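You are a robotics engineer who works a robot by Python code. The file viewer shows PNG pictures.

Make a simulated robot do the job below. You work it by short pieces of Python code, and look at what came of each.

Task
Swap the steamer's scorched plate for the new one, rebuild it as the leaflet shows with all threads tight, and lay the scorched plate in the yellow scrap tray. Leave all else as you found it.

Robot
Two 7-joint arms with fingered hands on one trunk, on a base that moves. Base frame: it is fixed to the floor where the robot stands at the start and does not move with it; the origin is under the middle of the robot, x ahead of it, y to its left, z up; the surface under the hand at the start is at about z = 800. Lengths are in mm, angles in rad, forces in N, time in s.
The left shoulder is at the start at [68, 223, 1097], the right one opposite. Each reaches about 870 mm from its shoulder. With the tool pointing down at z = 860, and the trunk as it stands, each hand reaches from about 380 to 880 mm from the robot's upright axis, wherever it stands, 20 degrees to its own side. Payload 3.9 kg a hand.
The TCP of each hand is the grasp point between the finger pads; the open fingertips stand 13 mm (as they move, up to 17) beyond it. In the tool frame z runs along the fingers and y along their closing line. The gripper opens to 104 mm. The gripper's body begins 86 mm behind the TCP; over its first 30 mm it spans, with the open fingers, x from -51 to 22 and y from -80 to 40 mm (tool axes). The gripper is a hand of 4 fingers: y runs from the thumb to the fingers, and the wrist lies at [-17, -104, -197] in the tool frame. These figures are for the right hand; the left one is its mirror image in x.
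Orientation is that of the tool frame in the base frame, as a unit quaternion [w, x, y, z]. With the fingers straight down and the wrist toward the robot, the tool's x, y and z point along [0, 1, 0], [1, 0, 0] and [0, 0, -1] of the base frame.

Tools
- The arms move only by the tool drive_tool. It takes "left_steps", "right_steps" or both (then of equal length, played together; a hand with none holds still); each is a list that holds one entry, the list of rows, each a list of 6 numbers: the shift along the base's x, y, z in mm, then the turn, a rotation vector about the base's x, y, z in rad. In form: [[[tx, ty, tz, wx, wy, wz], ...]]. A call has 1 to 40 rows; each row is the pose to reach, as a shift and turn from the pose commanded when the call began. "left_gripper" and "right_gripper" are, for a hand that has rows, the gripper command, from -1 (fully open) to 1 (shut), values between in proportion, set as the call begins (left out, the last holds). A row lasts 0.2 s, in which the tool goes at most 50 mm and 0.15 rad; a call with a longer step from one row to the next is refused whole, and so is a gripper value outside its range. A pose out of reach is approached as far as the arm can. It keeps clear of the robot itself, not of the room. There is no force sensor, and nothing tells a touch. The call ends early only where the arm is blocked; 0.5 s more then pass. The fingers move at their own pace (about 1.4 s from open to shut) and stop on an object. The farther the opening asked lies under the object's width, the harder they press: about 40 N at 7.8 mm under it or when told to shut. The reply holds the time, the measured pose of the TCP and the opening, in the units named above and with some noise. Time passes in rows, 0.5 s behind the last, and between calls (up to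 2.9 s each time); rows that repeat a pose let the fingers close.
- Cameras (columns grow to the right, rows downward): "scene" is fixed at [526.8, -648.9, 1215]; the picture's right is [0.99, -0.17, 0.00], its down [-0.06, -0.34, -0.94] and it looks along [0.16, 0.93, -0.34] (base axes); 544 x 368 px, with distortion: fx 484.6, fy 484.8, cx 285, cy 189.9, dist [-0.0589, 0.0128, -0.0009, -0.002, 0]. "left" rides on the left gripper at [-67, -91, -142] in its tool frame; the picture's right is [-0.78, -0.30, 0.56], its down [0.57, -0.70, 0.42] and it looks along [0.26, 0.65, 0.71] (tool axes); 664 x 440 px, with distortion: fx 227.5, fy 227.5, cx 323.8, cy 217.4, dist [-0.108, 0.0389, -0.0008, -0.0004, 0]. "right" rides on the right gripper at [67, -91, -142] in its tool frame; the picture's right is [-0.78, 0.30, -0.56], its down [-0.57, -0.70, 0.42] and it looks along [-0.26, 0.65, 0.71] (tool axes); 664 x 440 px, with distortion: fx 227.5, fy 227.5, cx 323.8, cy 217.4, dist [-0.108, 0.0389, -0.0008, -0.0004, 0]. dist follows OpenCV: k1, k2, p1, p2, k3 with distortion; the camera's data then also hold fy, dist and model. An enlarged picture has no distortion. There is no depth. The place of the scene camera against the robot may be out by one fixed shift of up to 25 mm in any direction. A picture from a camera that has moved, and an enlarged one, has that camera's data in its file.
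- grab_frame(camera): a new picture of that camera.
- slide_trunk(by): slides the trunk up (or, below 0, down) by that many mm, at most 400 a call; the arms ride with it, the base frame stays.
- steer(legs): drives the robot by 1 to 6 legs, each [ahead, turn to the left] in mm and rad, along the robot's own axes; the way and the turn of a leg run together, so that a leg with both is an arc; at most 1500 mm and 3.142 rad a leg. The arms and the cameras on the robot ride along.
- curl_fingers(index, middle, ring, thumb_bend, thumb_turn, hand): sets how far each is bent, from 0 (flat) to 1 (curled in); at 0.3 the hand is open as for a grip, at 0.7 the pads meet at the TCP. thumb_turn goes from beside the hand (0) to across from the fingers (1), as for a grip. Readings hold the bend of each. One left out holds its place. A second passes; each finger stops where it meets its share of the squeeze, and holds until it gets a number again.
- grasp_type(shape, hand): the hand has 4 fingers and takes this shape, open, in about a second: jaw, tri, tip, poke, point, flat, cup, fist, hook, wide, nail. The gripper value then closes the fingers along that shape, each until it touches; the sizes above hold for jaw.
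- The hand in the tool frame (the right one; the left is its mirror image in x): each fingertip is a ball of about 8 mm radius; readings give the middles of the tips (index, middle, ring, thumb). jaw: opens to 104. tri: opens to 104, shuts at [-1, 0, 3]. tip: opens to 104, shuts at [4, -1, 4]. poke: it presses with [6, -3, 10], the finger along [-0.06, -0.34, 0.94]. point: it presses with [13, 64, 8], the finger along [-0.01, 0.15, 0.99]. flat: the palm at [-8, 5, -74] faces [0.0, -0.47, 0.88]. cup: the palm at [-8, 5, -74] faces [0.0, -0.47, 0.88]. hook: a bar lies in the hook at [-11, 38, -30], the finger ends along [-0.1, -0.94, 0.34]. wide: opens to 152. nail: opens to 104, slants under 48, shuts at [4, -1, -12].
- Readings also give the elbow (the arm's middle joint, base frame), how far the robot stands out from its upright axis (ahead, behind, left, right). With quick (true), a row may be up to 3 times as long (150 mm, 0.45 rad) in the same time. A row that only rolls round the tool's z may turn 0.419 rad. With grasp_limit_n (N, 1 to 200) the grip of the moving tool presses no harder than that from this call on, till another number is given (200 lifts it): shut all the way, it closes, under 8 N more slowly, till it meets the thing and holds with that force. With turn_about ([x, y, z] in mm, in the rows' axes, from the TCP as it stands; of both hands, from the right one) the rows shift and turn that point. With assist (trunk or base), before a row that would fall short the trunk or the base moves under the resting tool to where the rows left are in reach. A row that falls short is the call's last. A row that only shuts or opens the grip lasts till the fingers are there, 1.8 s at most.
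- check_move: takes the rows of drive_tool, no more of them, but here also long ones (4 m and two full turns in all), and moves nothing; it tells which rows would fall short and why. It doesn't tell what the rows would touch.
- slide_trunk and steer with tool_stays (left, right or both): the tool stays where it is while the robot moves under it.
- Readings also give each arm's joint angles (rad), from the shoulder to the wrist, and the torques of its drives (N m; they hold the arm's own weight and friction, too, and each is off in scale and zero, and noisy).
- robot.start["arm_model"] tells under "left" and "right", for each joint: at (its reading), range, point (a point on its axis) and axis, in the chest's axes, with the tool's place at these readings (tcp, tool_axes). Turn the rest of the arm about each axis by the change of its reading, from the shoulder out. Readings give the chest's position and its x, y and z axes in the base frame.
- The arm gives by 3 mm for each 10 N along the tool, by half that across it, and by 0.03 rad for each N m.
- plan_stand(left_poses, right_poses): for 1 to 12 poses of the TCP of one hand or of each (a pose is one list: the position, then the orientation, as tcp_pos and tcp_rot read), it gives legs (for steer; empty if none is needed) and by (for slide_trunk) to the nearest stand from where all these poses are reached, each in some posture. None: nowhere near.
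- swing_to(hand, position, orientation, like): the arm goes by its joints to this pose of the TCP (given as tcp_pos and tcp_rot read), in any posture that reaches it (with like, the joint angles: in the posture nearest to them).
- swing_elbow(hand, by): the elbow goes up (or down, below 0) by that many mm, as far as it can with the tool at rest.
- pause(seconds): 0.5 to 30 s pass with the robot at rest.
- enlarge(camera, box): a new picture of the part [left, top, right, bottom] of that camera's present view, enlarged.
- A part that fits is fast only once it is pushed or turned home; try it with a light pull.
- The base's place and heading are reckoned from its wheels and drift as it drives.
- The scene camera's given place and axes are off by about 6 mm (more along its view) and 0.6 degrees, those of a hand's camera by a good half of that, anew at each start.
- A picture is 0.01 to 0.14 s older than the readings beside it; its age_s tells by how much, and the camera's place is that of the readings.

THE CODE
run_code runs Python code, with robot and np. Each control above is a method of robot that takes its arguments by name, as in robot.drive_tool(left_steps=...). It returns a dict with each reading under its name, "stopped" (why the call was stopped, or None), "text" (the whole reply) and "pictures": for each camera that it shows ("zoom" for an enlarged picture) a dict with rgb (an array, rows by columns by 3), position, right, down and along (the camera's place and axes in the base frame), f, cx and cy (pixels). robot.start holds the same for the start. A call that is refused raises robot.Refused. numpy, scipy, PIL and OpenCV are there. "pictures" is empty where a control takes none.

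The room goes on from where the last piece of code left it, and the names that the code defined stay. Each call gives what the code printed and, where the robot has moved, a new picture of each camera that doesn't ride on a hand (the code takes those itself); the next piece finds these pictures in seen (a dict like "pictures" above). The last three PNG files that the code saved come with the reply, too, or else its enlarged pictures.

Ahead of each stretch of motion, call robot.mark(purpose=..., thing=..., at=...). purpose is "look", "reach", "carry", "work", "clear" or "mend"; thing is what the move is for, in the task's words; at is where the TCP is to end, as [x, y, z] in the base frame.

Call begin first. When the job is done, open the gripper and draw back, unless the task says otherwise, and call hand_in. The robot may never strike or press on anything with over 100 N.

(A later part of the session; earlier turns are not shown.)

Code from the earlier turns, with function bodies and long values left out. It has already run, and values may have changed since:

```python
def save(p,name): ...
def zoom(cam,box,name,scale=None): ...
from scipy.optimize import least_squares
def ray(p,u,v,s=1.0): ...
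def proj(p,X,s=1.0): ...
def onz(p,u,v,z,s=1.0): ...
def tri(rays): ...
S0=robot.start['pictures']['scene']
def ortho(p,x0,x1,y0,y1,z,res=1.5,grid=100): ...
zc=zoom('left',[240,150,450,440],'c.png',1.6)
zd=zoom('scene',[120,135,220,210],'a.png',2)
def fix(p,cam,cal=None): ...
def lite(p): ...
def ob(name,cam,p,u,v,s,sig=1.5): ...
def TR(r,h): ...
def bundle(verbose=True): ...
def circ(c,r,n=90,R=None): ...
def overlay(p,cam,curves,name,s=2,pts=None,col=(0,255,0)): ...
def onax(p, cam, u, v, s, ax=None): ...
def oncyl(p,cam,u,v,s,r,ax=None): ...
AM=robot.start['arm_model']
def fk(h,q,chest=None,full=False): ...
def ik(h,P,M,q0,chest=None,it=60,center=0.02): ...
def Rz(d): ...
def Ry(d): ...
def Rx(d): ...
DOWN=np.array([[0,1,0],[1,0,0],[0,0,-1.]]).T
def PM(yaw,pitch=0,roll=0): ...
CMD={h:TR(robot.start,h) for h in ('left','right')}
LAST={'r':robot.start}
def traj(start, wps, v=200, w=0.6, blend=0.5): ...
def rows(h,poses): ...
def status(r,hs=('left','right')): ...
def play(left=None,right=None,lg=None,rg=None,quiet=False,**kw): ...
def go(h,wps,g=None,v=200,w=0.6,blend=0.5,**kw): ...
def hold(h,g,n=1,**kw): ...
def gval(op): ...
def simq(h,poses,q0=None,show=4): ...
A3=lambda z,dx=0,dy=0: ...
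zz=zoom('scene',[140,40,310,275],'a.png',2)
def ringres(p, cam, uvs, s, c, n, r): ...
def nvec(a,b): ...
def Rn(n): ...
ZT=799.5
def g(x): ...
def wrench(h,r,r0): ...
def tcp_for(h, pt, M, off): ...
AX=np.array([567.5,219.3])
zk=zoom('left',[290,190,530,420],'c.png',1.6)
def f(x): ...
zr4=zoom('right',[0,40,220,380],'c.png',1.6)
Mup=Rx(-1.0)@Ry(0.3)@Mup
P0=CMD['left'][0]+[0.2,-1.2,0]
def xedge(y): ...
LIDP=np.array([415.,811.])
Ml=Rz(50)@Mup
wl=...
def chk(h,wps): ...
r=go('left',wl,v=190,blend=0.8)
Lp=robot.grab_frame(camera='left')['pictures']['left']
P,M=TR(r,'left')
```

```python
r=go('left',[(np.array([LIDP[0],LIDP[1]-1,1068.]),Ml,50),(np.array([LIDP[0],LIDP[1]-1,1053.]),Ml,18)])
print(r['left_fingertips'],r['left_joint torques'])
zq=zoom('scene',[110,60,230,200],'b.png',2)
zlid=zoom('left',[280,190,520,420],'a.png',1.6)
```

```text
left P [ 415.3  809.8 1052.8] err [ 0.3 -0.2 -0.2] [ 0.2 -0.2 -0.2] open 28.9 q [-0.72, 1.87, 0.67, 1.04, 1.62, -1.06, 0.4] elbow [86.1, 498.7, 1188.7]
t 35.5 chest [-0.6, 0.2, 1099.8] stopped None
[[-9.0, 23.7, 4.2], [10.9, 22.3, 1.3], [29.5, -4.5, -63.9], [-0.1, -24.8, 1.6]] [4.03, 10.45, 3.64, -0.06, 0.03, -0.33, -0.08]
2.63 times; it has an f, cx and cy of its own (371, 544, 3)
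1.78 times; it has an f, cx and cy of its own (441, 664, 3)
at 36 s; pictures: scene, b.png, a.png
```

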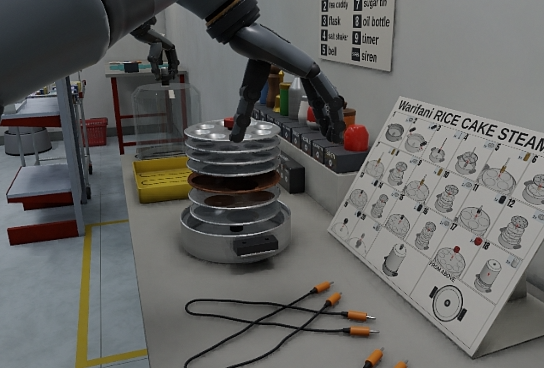

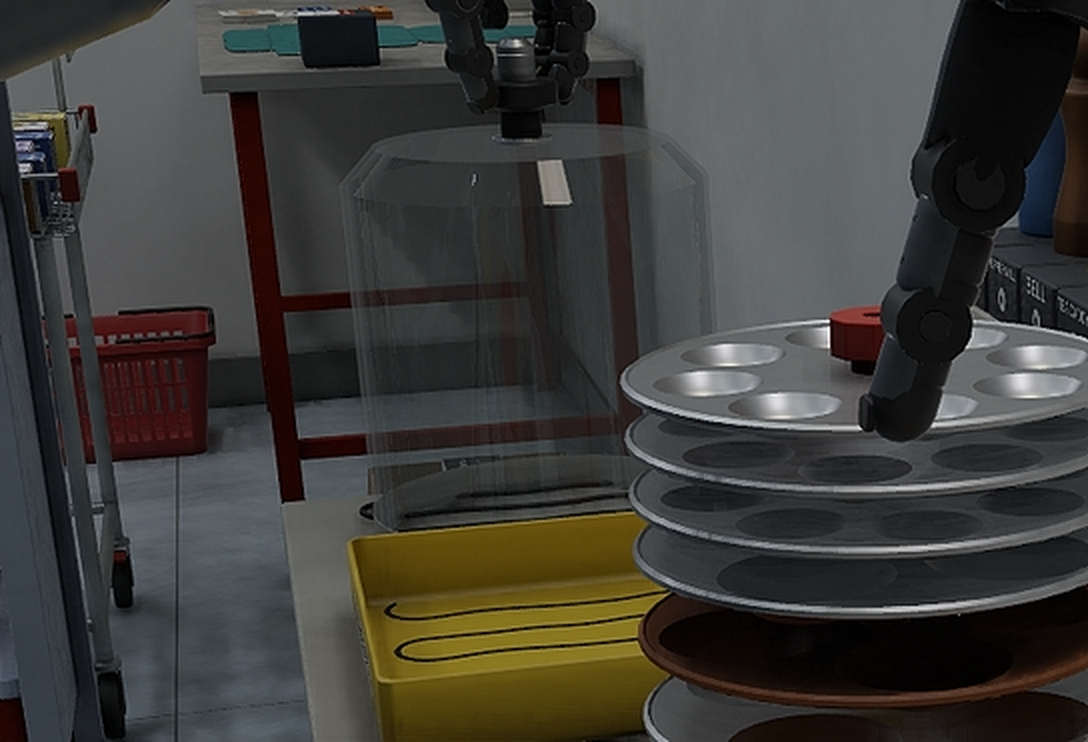

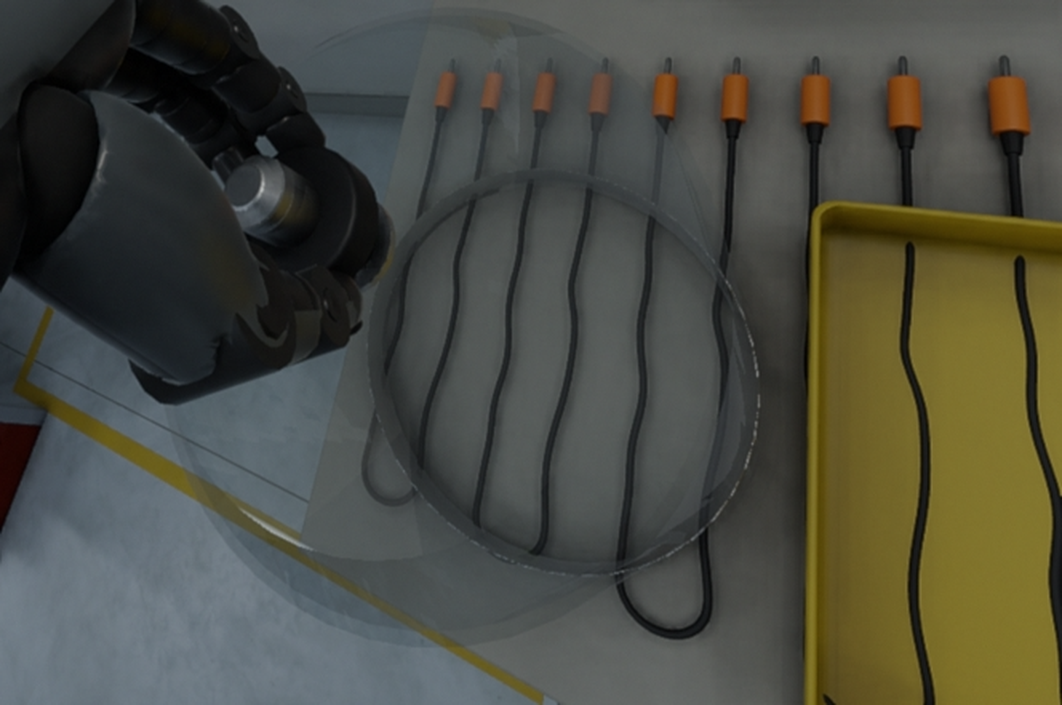

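```python
LIDPOSE=(TR(LAST['r'],'left')[0].copy(),Ml.copy())
A3=lambda z,dx=0,dy=0: np.array([AX[0]+dx,AX[1]+dy,z])
for cz in (1097,1200):
  for sgn in (1,-1):
    q=np.array([-0.45,2.3,0.85,1.93,1.86,-1.02,0.89])
    for yaw in np.arange(0,271,15)*sgn:
        q,e,a=ik('left',A3(1034),Rz(yaw)@DOWN,q,[0,0,cz],it=40,center=0.02)
        if yaw%30==0 or e>2: print(cz,yaw,q.round(2),round(e,1),round(a,2),fk('left',q,[0,0,cz],True)[2][3].round(0))
        if e>2: break
```

```text
1097 0 [-0.59  2.38  0.77  2.07  1.62 -0.85  1.07] 0.0 0.0 [ 165.  417. 1288.]
1097 30 [-0.7   2.5   0.91  2.04  1.54 -1.18  1.64] 0.0 0.0 [ 193.  392. 1294.]
1097 45 [-0.81  2.55  1.03  1.97  1.56 -1.37  1.86] 6.6 0.02 [ 210.  384. 1287.]
1097 0 [-0.59  2.38  0.77  2.07  1.62 -0.85  1.07] 0.0 0.0 [ 165.  417. 1288.]
1097 -30 [-0.66  2.34  0.84  1.94  2.07 -0.73  0.2 ] 0.0 0.0 [ 166.  427. 1276.]
1097 -60 [-0.92  2.4   1.09  1.64  2.52 -0.95 -0.65] 0.0 0.0 [ 196.  419. 1262.]
1097 -90 [-1.13  2.55  1.29  1.3   2.7  -1.34 -1.22] 6.8 0.02 [ 238.  395. 1245.]
1200 0 [-0.78  2.45  0.66  2.13  1.24 -0.64  1.37] 0.0 0.0 [ 194.  411. 1376.]
1200 30 [-0.9   2.55  0.84  2.1   1.27 -1.04  1.87] 2.2 0.01 [ 221.  391. 1373.]
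1200 0 [-0.78  2.45  0.66  2.13  1.24 -0.64  1.37] 0.0 0.0 [ 194.  411. 1376.]
1200 -30 [-0.81  2.41  0.71  2.02  1.84 -0.44  0.35] 0.0 0.0 [ 190.  419. 1370.]
1200 -60 [-1.05  2.45  1.01  1.71  2.53 -0.72 -0.75] 0.0 0.0 [ 215.  417. 1349.]
1200 -90 [-1.13  2.55  1.07  1.36  2.82 -1.13 -1.41] 38.0 0.09 [ 239.  398. 1343.]
at 36 s; pictures: none, as the robot has not moved
```

```python
rng=np.random.default_rng(0)
def allsol(h,P,M,cz=1097,n=25):
    rg=np.array(AM[h]['range']); out=[]
    for k in range(n):
        q0=rg[:,0]+rng.random(7)*(rg[:,1]-rg[:,0])
        q,e,a=ik(h,P,M,q0,[0,0,cz],it=40,center=0)
        if e<0.5 and a<0.005: out.append(q)
    return out
for yaw in range(-150,181,30):
    S=allsol('left',A3(1034),Rz(yaw)@DOWN,n=30)
    S=[q for q in S if q[5]<0]
    S.sort(key=lambda q:fk('left',q,None,True)[2][3][2])
    print(yaw,len(S),[(q.round(1).tolist(),int(fk('left',q,None,True)[2][3][2])) for q in (S[:1]+S[-1:])])
base=[(np.array([415,810,1110.]),Ml),(A3(1110),DOWN),(A3(1034),DOWN)]
chk('left',base+[(A3(1034),Rz(y)@DOWN) for y in range(15,200,15)])
chk('left',base+[(A3(1034),Rz(-y)@DOWN) for y in range(15,200,15)])
```

```text
-150 0 []
-120 2 [([1.6, 1.2, -1.3, 1.3, 2.4, -1.7, -1.5], 1193), ([2.1, 1.1, -2.0, 1.2, 2.8, -1.6, -1.7], 1272)]
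-90 4 [([0.9, 0.8, -0.1, 1.6, 1.6, -2.0, -0.7], 1013), ([1.8, 1.4, -1.5, 1.6, 2.5, -1.3, -1.1], 1223)]
-60 8 [([0.8, 0.6, 0.1, 1.9, 1.2, -2.0, -0.3], 962), ([-0.7, 2.5, 0.9, 1.6, 2.7, -0.9, -0.8], 1285)]
-30 6 [([0.7, 0.8, -0.1, 2.0, 1.1, -1.8, 0.3], 981), ([-0.4, 2.5, 0.5, 1.9, 2.4, -0.6, -0.0], 1322)]
0 7 [([1.0, -0.4, 0.5, 1.9, -0.6, -2.0, -0.3], 966), ([-0.4, 2.5, 0.5, 2.1, 1.8, -0.7, 1.0], 1325)]
30 3 [([1.0, -0.4, 0.3, 1.8, -0.9, -1.9, 0.1], 951), ([-1.1, 2.4, 1.3, 2.0, 1.4, -1.3, 1.6], 1250)]
60 1 [([1.0, -0.4, 0.3, 1.6, -1.1, -2.0, 0.6], 959), ([1.0, -0.4, 0.3, 1.6, -1.1, -2.0, 0.6], 959)]
90 1 [([1.9, 1.1, -1.6, 1.8, 1.7, -2.0, 2.6], 1244), ([1.9, 1.1, -1.6, 1.8, 1.7, -2.0, 2.6], 1244)]
120 0 []
150 0 []
180 0 []
left hand would fall short: row 14, 15, 16 (row 14: joint 3, 7 at its end (1 is at the shoulder); short by 2.0 mm and 0.192 rad; another posture of the arm reaches the last pose; with assist the robot looks for a place from which the rows are in reach)
left fingertips at the last pose, as now bent (base frame): [[543.0, 223.0, 1021.0], [549.0, 204.0, 1022.0], [581.0, 193.0, 1089.0], [593.0, 227.0, 1023.0]]
left hand would fall short: row 12, 13, 14, 15, 16 (row 12: joint 3, 7 at its end (1 is at the shoulder); short by 1.0 mm and 1.257 rad; another posture of the arm reaches the last pose; with assist the robot looks for a place from which the rows are in reach)
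left fingertips at the last pose, as now bent (base frame): [[548.0, 235.0, 1021.0], [543.0, 216.0, 1022.0], [566.0, 190.0, 1089.0], [593.0, 214.0, 1023.0]]
at 36 s; pictures: scene
```

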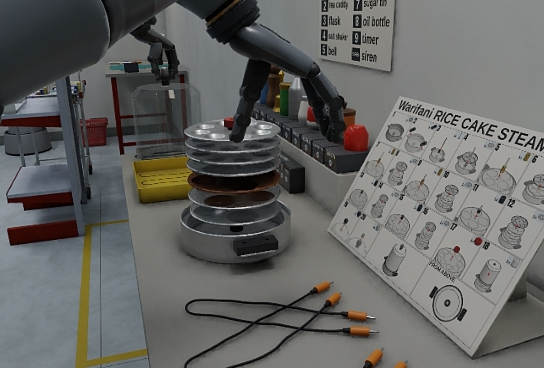

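```python
zq=zoom('scene',[165,170,305,280],'a.png',2)
h0=tri([ray(fix(zq,'scene'),606,488,2),ray(fix(zk,'left'),740,234,1.6),ray(fix(zr4,'right'),555,502,1.6)]); h1=tri([ray(fix(zq,'scene'),759,464,2),ray(fix(zk,'left'),675,182,1.6),ray(fix(zr4,'right'),598,442,1.6)]); print(h0,h1)
print([onz(fix(zq,'scene'),*uv,853.8,2) for uv in [(532,477),(561,520),(836,476),(801,435)]], onz(fix(zq,'scene'),606,488,853.8,2))
print(tri([ray(fix(zk,'left'),403,282,1.6),ray(fix(zz,'scene'),583,240,2)]), onz(fix(zk,'left'),403,282,1037.4,1.6))
HC=(h0[0]+h1[0])/2; HYAW=np.degrees(np.arctan2(*(h1[0]-h0[0])[[1,0]])); print(HC,HYAW)
MH=Rz(HYAW)@Rx(20)@DOWN
PH=np.array([HC[0],HC[1],847.])-MH@np.array([0,0,3.5])
wr=[(PH-MH[:,2]*110,MH),(PH-MH[:,2]*35,MH)]
wl=[(LIDPOSE[0]+[0,0,60],Ml),(np.array([500,480,1125.]),Rz(-20)@DOWN),(A3(1100),Rz(-90)@DOWN),(A3(1062),Rz(-90)@DOWN,100)]
assert chk('right',wr+[(PH,MH)]) and chk('left',wl+[(A3(1034),Rz(-90)@DOWN)]+[(A3(1034),Rz(y)@DOWN) for y in range(-75,100,15)])
robot.mark(purpose='clear',thing='steamer lid',at=list(LIDPOSE[0]+[0,0,60]))
r=hold('left',gval(62),1)
print(r['left_fingertips'])
robot.mark(purpose='reach',thing='red nut (left hand) and pot handle (right hand)',at=list(A3(1034)))
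r=robot.grasp_type(shape='tri',hand='right'); LAST['r']=r
r=play(left=traj(CMD['left'],[wl[0]+(120,)]+wl[1:],v=230,w=0.68),right=traj(CMD['right'],wr,v=90),rg=gval(96))
zw=zoom('scene',[185,85,285,155],'a.png',2)
zq=zoom('scene',[195,190,315,280],'b.png',2)
zk=zoom('left',[290,190,450,320],'c.png',1.6)
```

```text
3.36 times; it has an f, cx and cy of its own (371, 544, 3)
(array([570.41,  91.36, 853.39]), [0.3, 1.1, 1.1]) (array([609.89,  98.48, 853.34]), [0.3, 1.0, 0.9])
[array([552.64, 100.57, 853.8 ]), array([557.64,  75.26, 853.8 ]), array([627.44,  87.37, 853.8 ]), array([622.63, 112.87, 853.8 ])] [570.19  90.96 853.8 ]
(array([ 571.67,  218.25, 1041.27]), [4.8, 4.8]) [ 568.06  218.86 1037.4 ]
[590.15  94.92 853.36] 10.216464670029378
every row is in reach
every row is in reach
left P [ 416.1  811.6 1046.1] err [ 1.1  1.6 -6.9] [-0.1  0.2 -0.2] open 62.5 q [-0.72, 1.87, 0.65, 1.04, 1.65, -1.05, 0.4] elbow [87.8, 498.1, 1186.2]
t 37.6 chest [0.9, 0.4, 1100.8] stopped None
[[-10.9, 39.8, 5.3], [11.0, 37.9, 4.2], [30.2, -7.4, -53.2], [0.6, -40.2, 2.6]]
left P [ 567.8  220.1 1052.8] err [ 0.3  0.8 -9.2] [0.1 0.2 0.1] open 62.5 q [-1.15, 2.56, 1.37, 1.27, 2.66, -1.39, -1.18] elbow [240.1, 392.8, 1243.4]
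right P [592.5  81.3 883.1] err [ 0.  -0.7 -0.1] [ 0.   0.1 -0.1] open 93.9 q [1.22, 0.7, -1.06, 1.55, -2.09, 1.01, -2.08] elbow [355.3, -329.0, 1058.5]
t 43.9 chest [1.9, -0.5, 1097.1] stopped None
5.28 times; it has an f, cx and cy of its own (371, 544, 3)
4.11 times; it has an f, cx and cy of its own (371, 544, 3)
3.23 times; it has an f, cx and cy of its own (441, 664, 3)
at 44 s; pictures: scene, a.png, b.png, c.png
```

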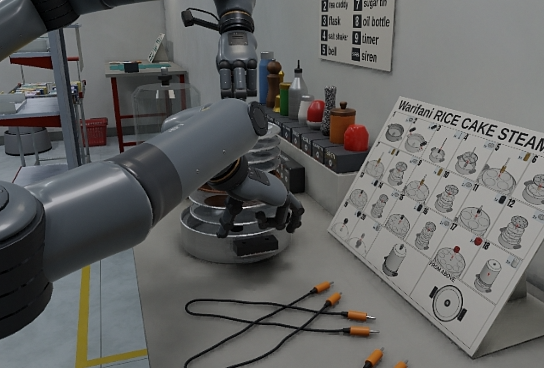

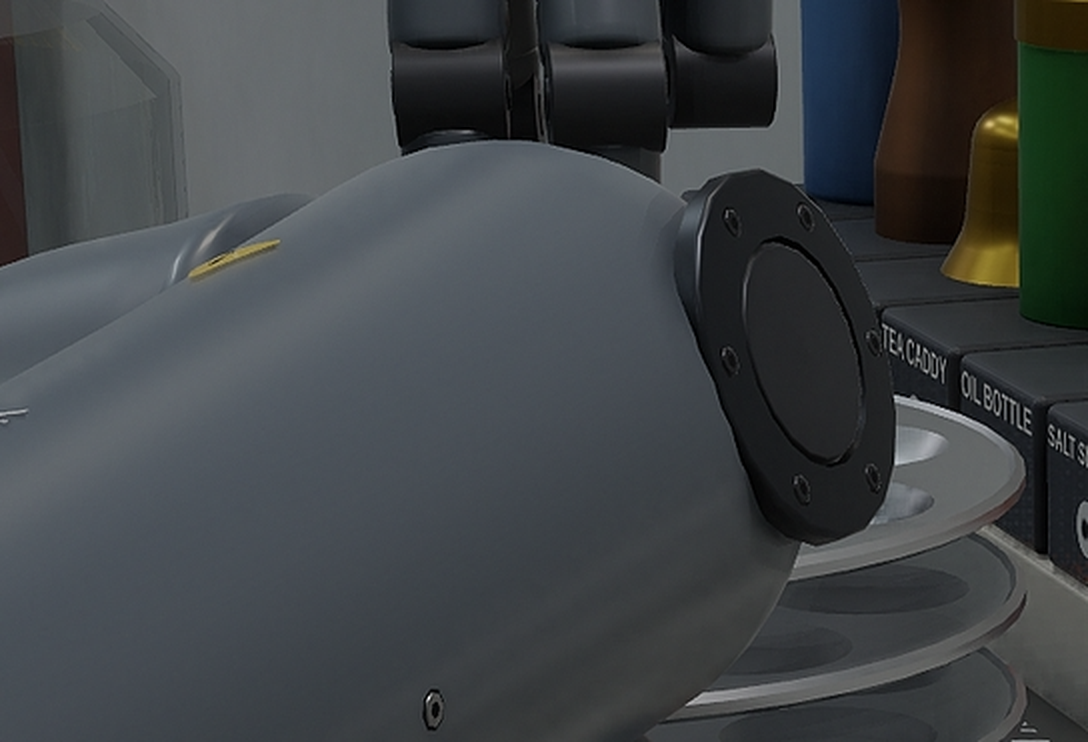

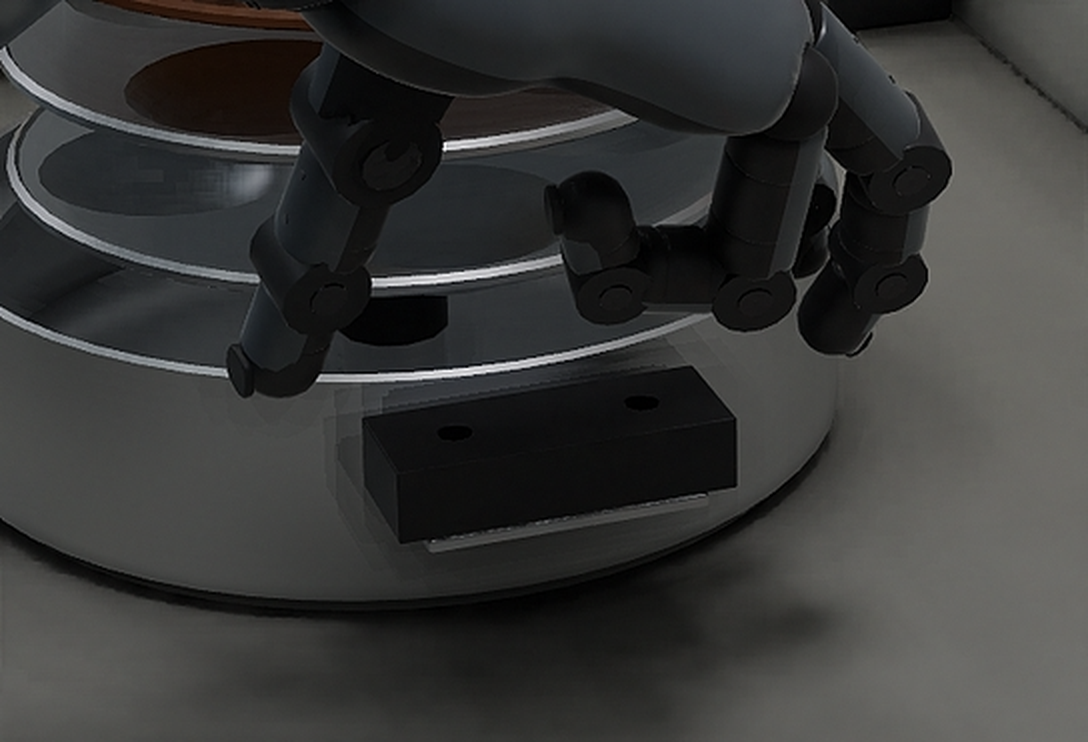

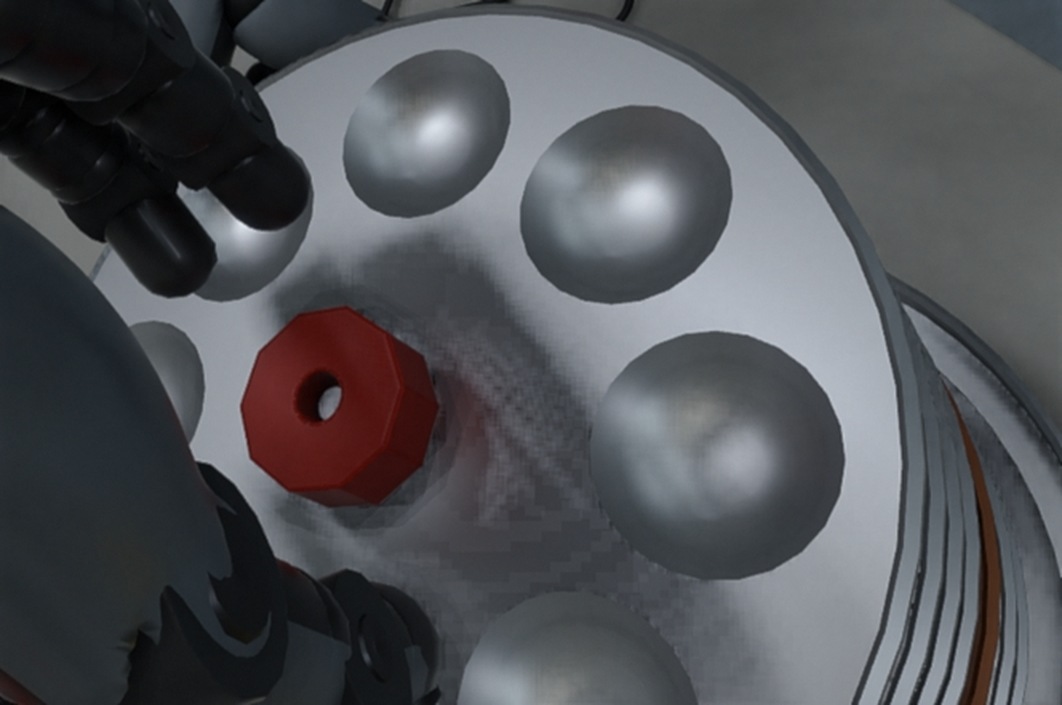

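```python
print(LAST['r']['text'])
nutc=onz(fix(zk,'left'),318,396,1037.4,1.6); print(nutc)
V=[onz(fix(zk,'left'),*uv,1037.0,1.6) for uv in [(346,307),(388,337),(402,396),(386,456),(342,488),(291,490),(251,460),(242,405),(258,351),(297,315)]]
for v in V: print(np.linalg.norm((v-nutc)[:2]).round(1),np.degrees(np.arctan2(*(v-nutc)[[1,0]])).round(0))
for yaw in (-90,-45,0,45,90,120):
    q,e,a=ik('left',A3(1034),Rz(yaw)@DOWN,[1.8,1.3,-1.5,1.8,2.0,-1.3,-1.1+(yaw+90)/52],it=80,center=0.03); print(yaw,q,round(e,1),fk('left',q,None,True)[2][3])
```

```text
clock: 43.9
left_tcp_pos: [567.8, 220.1, 1052.8]
left_tcp_rot: [-0.001, 1.0, 0.001, -0.002]
left_opening: 62.5
left_shape: tri
left_bend: [0.46, 0.46, 0.95, 0.47, 0.99]
left_fingertips: [[-10.9, 39.8, 5.3], [11.4, 38.9, 4.4], [30.2, -7.4, -53.2], [0.6, -40.2, 2.6]]
left_joint angles: [-1.154, 2.555, 1.368, 1.272, 2.655, -1.389, -1.18]
left_joint torques: [14.09, -2.18, 5.09, -3.12, -0.1, 0.15, 0.0]
left_elbow: [240.1, 392.8, 1243.4]
right_tcp_pos: [592.5, 81.3, 883.1]
right_tcp_rot: [-0.134, 0.632, 0.755, 0.111]
right_opening: 93.9
right_shape: tri
right_bend: [0.33, 0.33, 0.95, 0.33, 0.98]
right_fingertips: [[12.4, 55.3, 4.3], [-11.2, 55.6, 4.9], [-31.0, -6.8, -53.5], [0.5, -57.3, 1.8]]
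right_joint angles: [1.218, 0.698, -1.056, 1.546, -2.094, 1.009, -2.082]
right_joint torques: [16.65, 3.23, 10.02, -0.17, 0.52, -0.7, -0.07]
right_elbow: [355.3, -329.0, 1058.5]
left joints allow a turn about the tool's z of: [0.0, -2.443]
right joints allow a turn about the tool's z of: [1.396, -0.524]
trunk travel left (down, up): [-550.0, 390.0]
robot x, y, heading: [1.7, 1.2, 0.004]
stands out: [673.0, 235.0, 469.0, 399.0]
chest position: [1.9, -0.5, 1097.1]
chest axes: [[1.0, 0.0001, -0.0002], [-0.0001, 1.0, -0.0002], [0.0002, 0.0002, 1.0]]
[ 570.57  214.77 1037.4 ]
15.8 -132.0
15.5 -172.0
15.8 149.0
17.0 115.0
16.2 83.0
15.7 48.0
16.2 11.0
15.9 -26.0
16.5 -61.0
16.2 -96.0
-90 [ 1.12  1.19 -0.59  1.6   2.06 -1.6  -0.82] 0.0 [ 275.02  442.19 1110.53]
-45 [ 1.04  1.46 -0.66  1.99  1.76 -1.18  0.02] 0.0 [ 213.16  480.   1139.29]
0 [ 1.2   1.49 -0.89  2.19  1.27 -1.33  1.05] 0.0 [ 215.26  476.29 1158.11]
45 [ 1.74  1.34 -1.46  2.12  1.3  -1.68  1.89] 0.0 [ 258.89  430.48 1219.49]
90 [ 2.18  1.02 -1.97  1.8   1.82 -1.79  2.53] 0.0 [ 286.52  338.8  1297.62]
120 [ 2.25  0.8  -2.16  1.5   2.2  -1.84  2.82] 0.0 [ 301.82  279.27 1311.8 ]
at 44 s; pictures: none, as the robot has not moved
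```

```python
cups=[[(345,160),(370,85),(440,50),(505,90),(490,175),(410,217)],[(521,210),(560,135),(640,106),(715,140),(728,220),(680,280),(610,303),(545,275)],[(591,450),(630,365),(715,331),(810,375),(844,460),(800,555),(720,579),(625,535)]]
def fcup(x,p,cam,cups,idx,s,rr=58.4,rc=18.3):
    out=[]
    for pts,k in zip(cups,idx):
        a=np.radians(x[3]+45*k); c=np.array([x[0]+rr*np.cos(a),x[1]+rr*np.sin(a),x[2]])
        out+= [np.linalg.norm((onz(fix(p,cam),*uv,x[2],s)-c)[:2])-rc for uv in pts]
    return np.array(out)
for pts in cups: print(np.mean([onz(fix(zk,'left'),*uv,1016.5,1.6) for uv in pts],0))
res=least_squares(lambda x:fcup(x,zk,'left',cups,[0,-1,-2],1.6),[568,219,1016,-80]); print(res.x,res.fun.std())
CMD['left']=(CMD['left'][0]+[0,0,-8.5],CMD['left'][1])
chk('left',[(A3(1034),Rz(-78.5)@DOWN)]+[(A3(1034),Rz(y)@DOWN) for y in range(-70,125,10)])
```

```text
[ 537.22  164.67 1016.5 ]
[ 513.53  204.13 1016.5 ]
[ 522.45  247.86 1016.5 ]
[ 550.21  264.3  1107.66 -124.37] 7.011954435682745
left hand would fall short: row 15, 16, 17, 18, 19, 20, 21 (row 15: joint 1, 2 at its end (1 is at the shoulder); short by 1.0 mm and 0.07 rad; another posture of the arm reaches the last pose; with assist the robot looks for a place from which the rows are in reach)
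left fingertips at the last pose, as now bent (base frame): [[558.0, 259.0, 1029.0], [540.0, 249.0, 1030.0], [546.0, 199.0, 1088.0], [589.0, 186.0, 1031.0]]
at 44 s; pictures: scene
```

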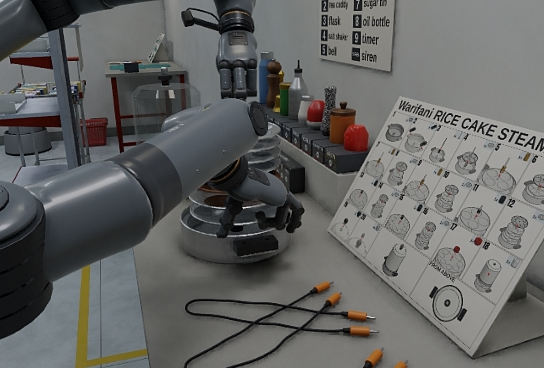

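```python
res=least_squares(lambda x:fcup(x,zk,'left',cups,[0,-1,-2],1.6),[568,219,1016,-124]); print(res.x,res.fun.std())
res=least_squares(lambda x:fcup(np.r_[x[:2],1016.7,x[2]],zk,'left',cups,[0,-1,-2],1.6,x[3],x[4]),[568,219,-124,58,18]); print(res.x,res.fun.std())
print(fk('left',LAST['r']['left_joint angles'],LAST['r']['chest position'])[0],zk['position'],TR(LAST['r'],'left')[0]+TR(LAST['r'],'left')[1]@[-67,-91,-142])
zq2=zoom('scene',[200,30,290,110],'a.png',2)
P,M=TR(LAST['r'],'left')
overlay(zq2,'scene',[],'a.png',2,pts=[P+M@np.array(t) for t in LAST['r']['left_fingertips']])
```

```text
[ 570.35  215.02 1018.83 -124.48] 0.25974433854262274
[ 571.13  213.89 -124.48   59.04   18.54] 0.26191578550162464
[ 569.51  220.57 1053.21] [ 501.2  311.3 1196.4] [ 501.19  310.68 1195.25]
4.59 times; it has an f, cx and cy of its own (371, 544, 3)
at 44 s; pictures: a.png
```

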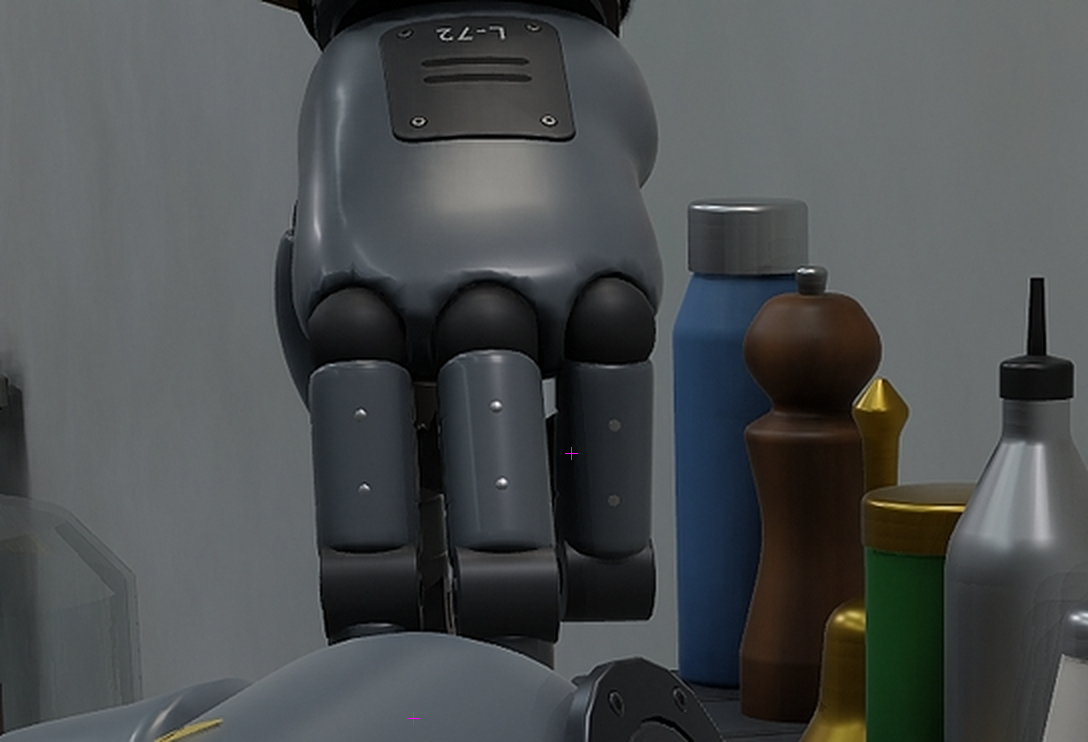

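```python
zr5=zoom('right',[170,160,400,340],'a.png',1.6)
def box(c,yaw,l,w,z):
    R=Rz(yaw); C=[np.array([c[0],c[1],z])+R@np.array([a*l/2,b*w/2,0]) for a,b in [(-1,-1),(1,-1),(1,1),(-1,1),(-1,-1)]]
    return np.concatenate([np.linspace(C[i],C[i+1],30) for i in range(4)])
P,M=TR(LAST['r'],'right')
overlay(zr5,'right',[box(HC,HYAW,71,26,853.5)],'a.png',1.6,pts=[P+M@np.array(t) for t in LAST['r']['right_fingertips']])
P,M=TR(LAST['r'],'left')
overlay(zk,'left',[],'b.png',1.6,pts=[P+M@np.array(t) for t in LAST['r']['left_fingertips']])
Lp=robot.grab_frame(camera='left')['pictures']['left']; overlay(Lp,'left',[],'c.png',1.6)
```

```text
2.30 times; it has an f, cx and cy of its own (441, 664, 3)
at 44 s; pictures: a.png, b.png, c.png
```

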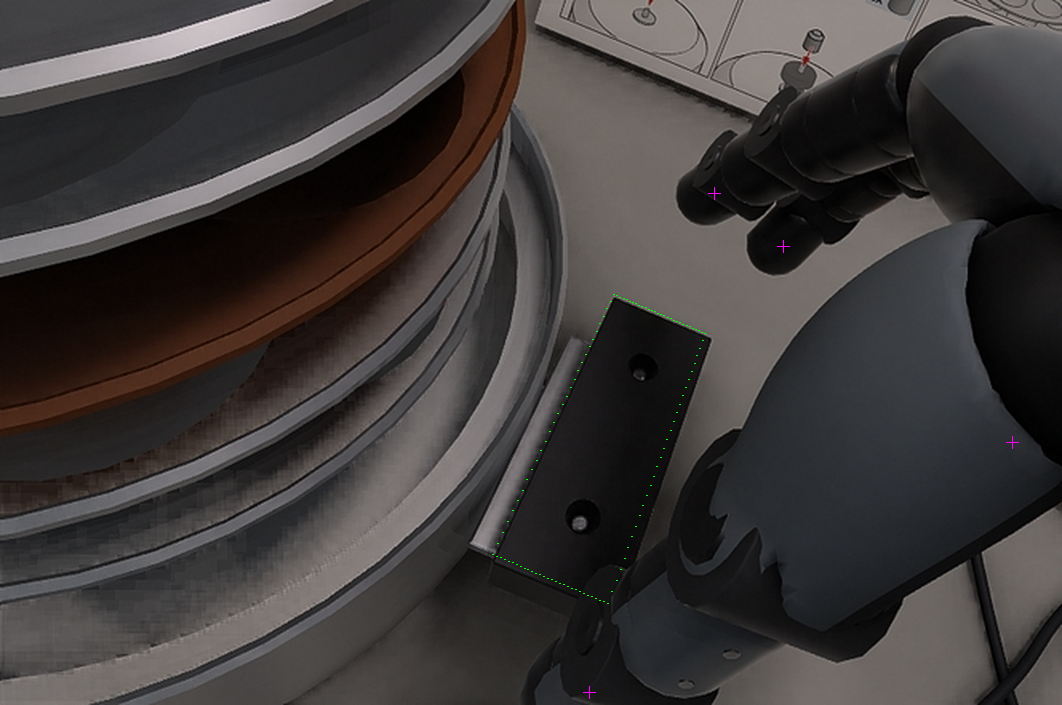

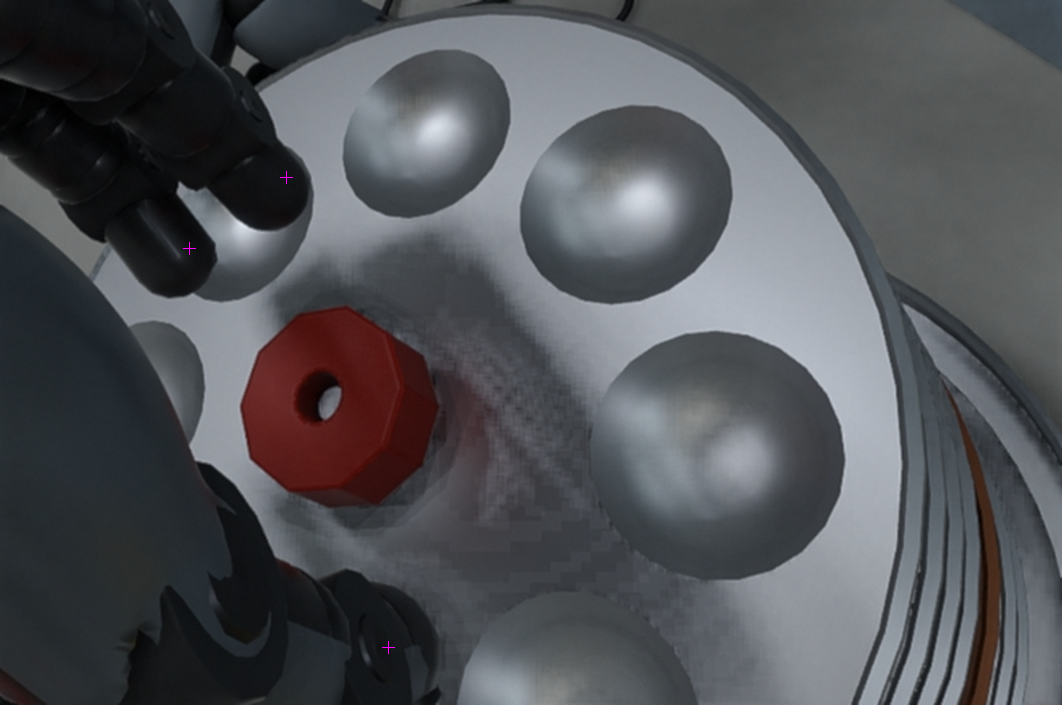

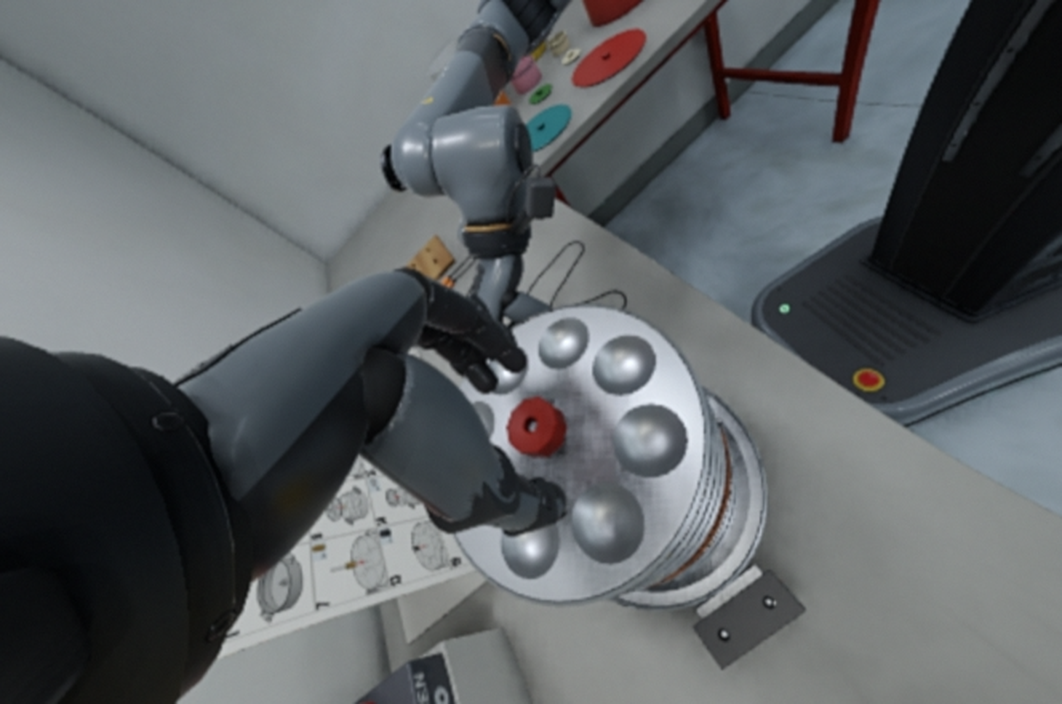

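```python
AX=np.array([568.8,216.5])
Y0=-78.5
robot.mark(purpose='reach',thing='red nut (left hand) and pot handle (right hand)',at=list(A3(1034.3)))
offx=np.array([0.8,0,0])
def nutpose(yaw,z,corr=np.zeros(3)):
    M=Rz(yaw)@DOWN; return (A3(z)-M@offx+corr,M)
r=play(left=traj(CMD['left'],[nutpose(Y0,1034.3)],v=40,w=0.3),right=traj(CMD['right'],[(PH+[0,0.5,0],MH)],v=60),lg=gval(50))
print(r['text'][-330:])
zw=zoom('scene',[185,85,285,155],'a.png',2)
zk=zoom('left',[270,170,430,300],'c.png',1.6)
zr5=zoom('right',[170,160,400,380],'b.png',1.6)
```

```text
left P [ 568.2  217.1 1034. ] err [ 0.2  0.8 -0.3] [ 0.2  0.1 -0. ] open 48.7 q [-1.12, 2.48, 1.3, 1.44, 2.61, -1.19, -1.0] elbow [225.7, 406.3, 1245.6]
right P [589.9  94.9 850.5] err [-0.5  0.7  0.2] [ 0.1  0.  -0.1] open 93.9 q [1.19, 0.65, -1.1, 1.51, -2.15, 0.97, -2.05] elbow [355.4, -317.8, 1044.3]
t 45.5 chest [1.9, -0.8, 1097.1] stopped None
l's z of: [0.175, -2.269]
right joints allow a turn about the tool's z of: [1.396, -0.524]
trunk travel left (down, up): [-550.0, 390.0]
robot x, y, heading: [1.7, 1.2, 0.004]
stands out: [670.0, 235.0, 486.0, 387.0]
chest position: [1.9, -0.8, 1097.1]
chest axes: [[1.0, 0.0, -0.0003], [0.0, 1.0, 0.0001], [0.0003, -0.0001, 1.0]]
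5.28 times; it has an f, cx and cy of its own (371, 544, 3)
3.27 times; it has an f, cx and cy of its own (441, 664, 3)
1.87 times; it has an f, cx and cy of its own (441, 664, 3)
at 46 s; pictures: scene, a.png, c.png, b.png
```

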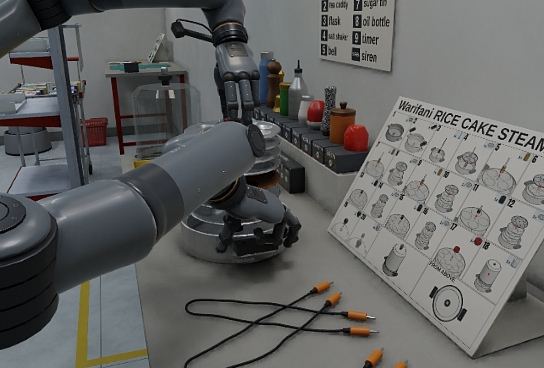

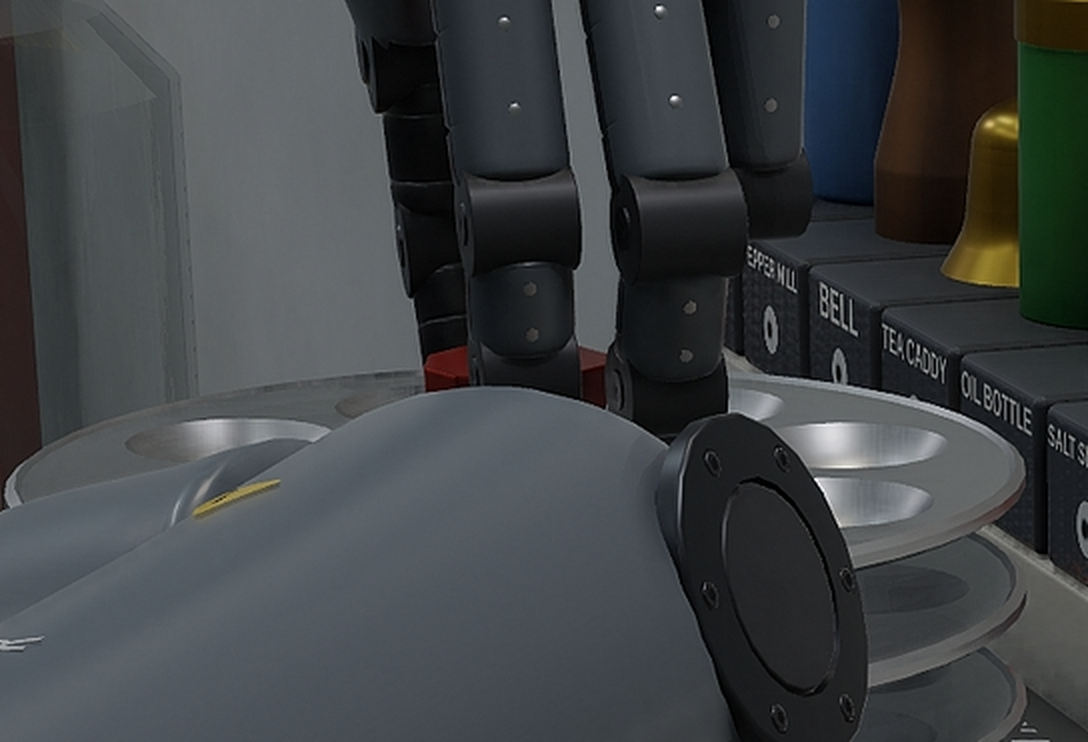

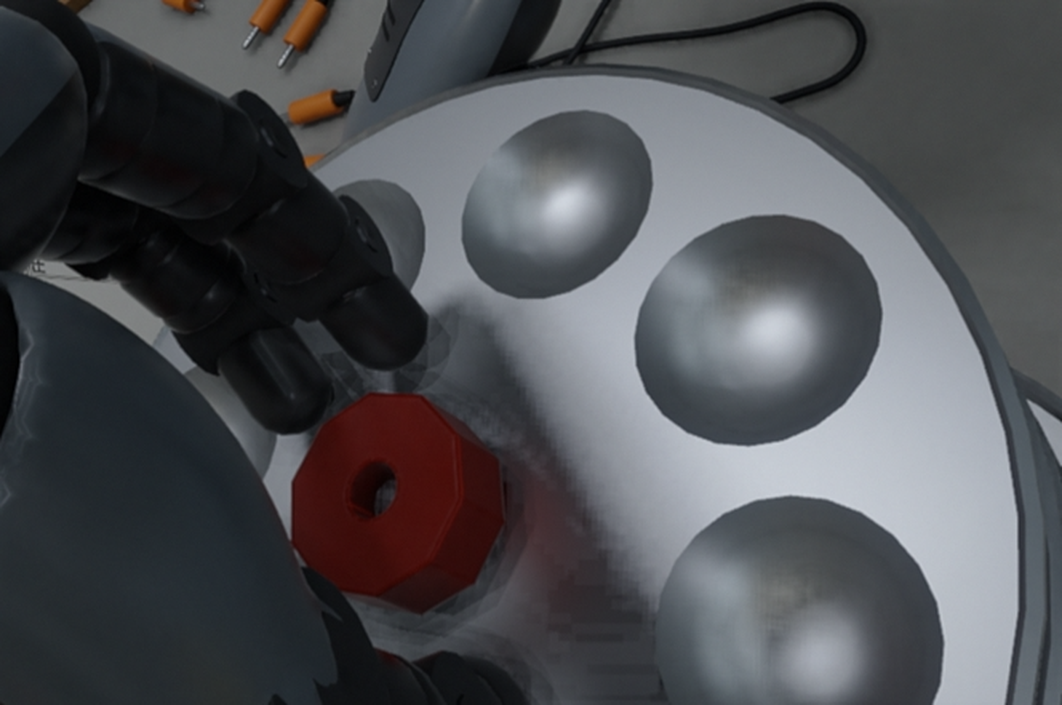

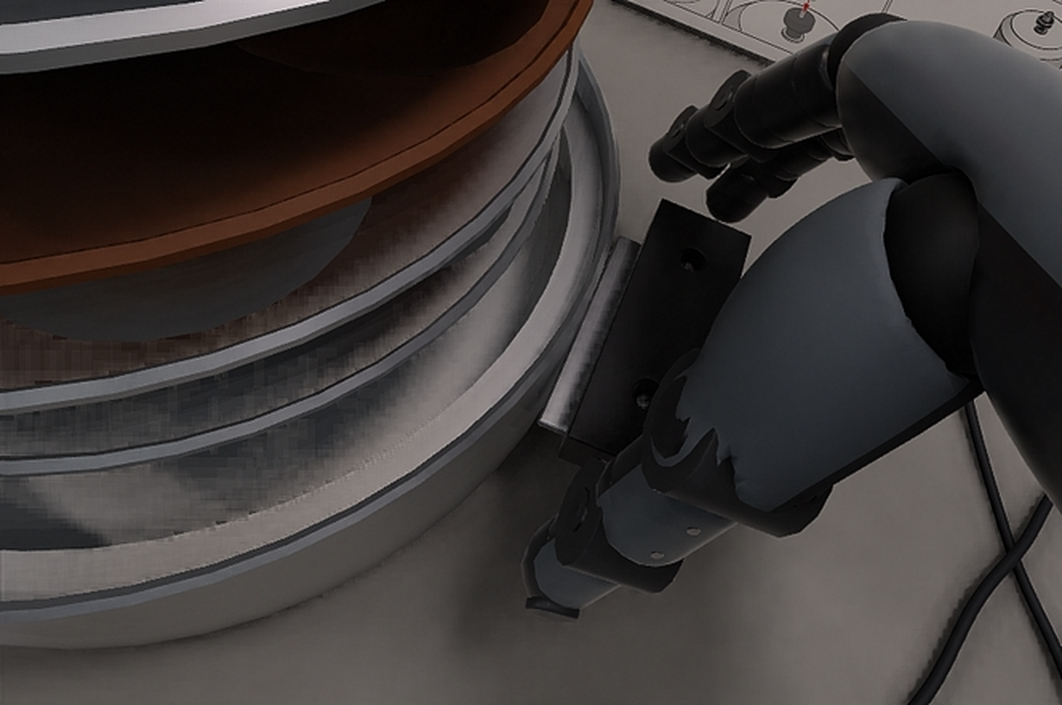

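```python
r=hold('right',1,1,grasp_limit_n=15); print(r['right_fingertips'])
r=hold('left',1,1,grasp_limit_n=40); print(r['left_fingertips'],r['left_joint torques'])
zq=zoom('scene',[195,190,315,280],'a.png',2)
zk=zoom('left',[270,170,430,300],'c.png',1.6)
zr5=zoom('right',[170,160,400,380],'b.png',1.6)
```

```text
right P [590.4  95.2 850.4] err [0.  1.  0.1] [ 0.1  0.  -0.1] open 67.0 q [1.19, 0.65, -1.1, 1.51, -2.15, 0.97, -2.05] elbow [355.4, -317.8, 1044.3]
t 47.4 chest [2.1, -0.5, 1097.1] stopped None
[[11.2, 41.6, 5.3], [-10.1, 42.2, 4.0], [-29.9, -6.8, -59.0], [-0.5, -42.2, 3.3]]
left P [ 568.5  216.7 1033.9] err [ 0.5  0.4 -0.4] [ 0.1  0.1 -0.1] open 23.4 q [-1.12, 2.48, 1.3, 1.44, 2.61, -1.19, -1.0] elbow [225.7, 406.3, 1245.6]
t 48.9 chest [2.2, -0.8, 1097.0] stopped None
[[-8.2, 18.7, 3.3], [10.9, 16.4, 3.2], [29.9, -6.9, -54.9], [0.7, -21.7, 1.4]] [12.52, -1.91, 5.23, -3.93, -0.73, 0.13, -0.12]
4.11 times; it has an f, cx and cy of its own (371, 544, 3)
3.27 times; it has an f, cx and cy of its own (441, 664, 3)
1.87 times; it has an f, cx and cy of its own (441, 664, 3)
at 49 s; pictures: scene, a.png, c.png, b.png
```

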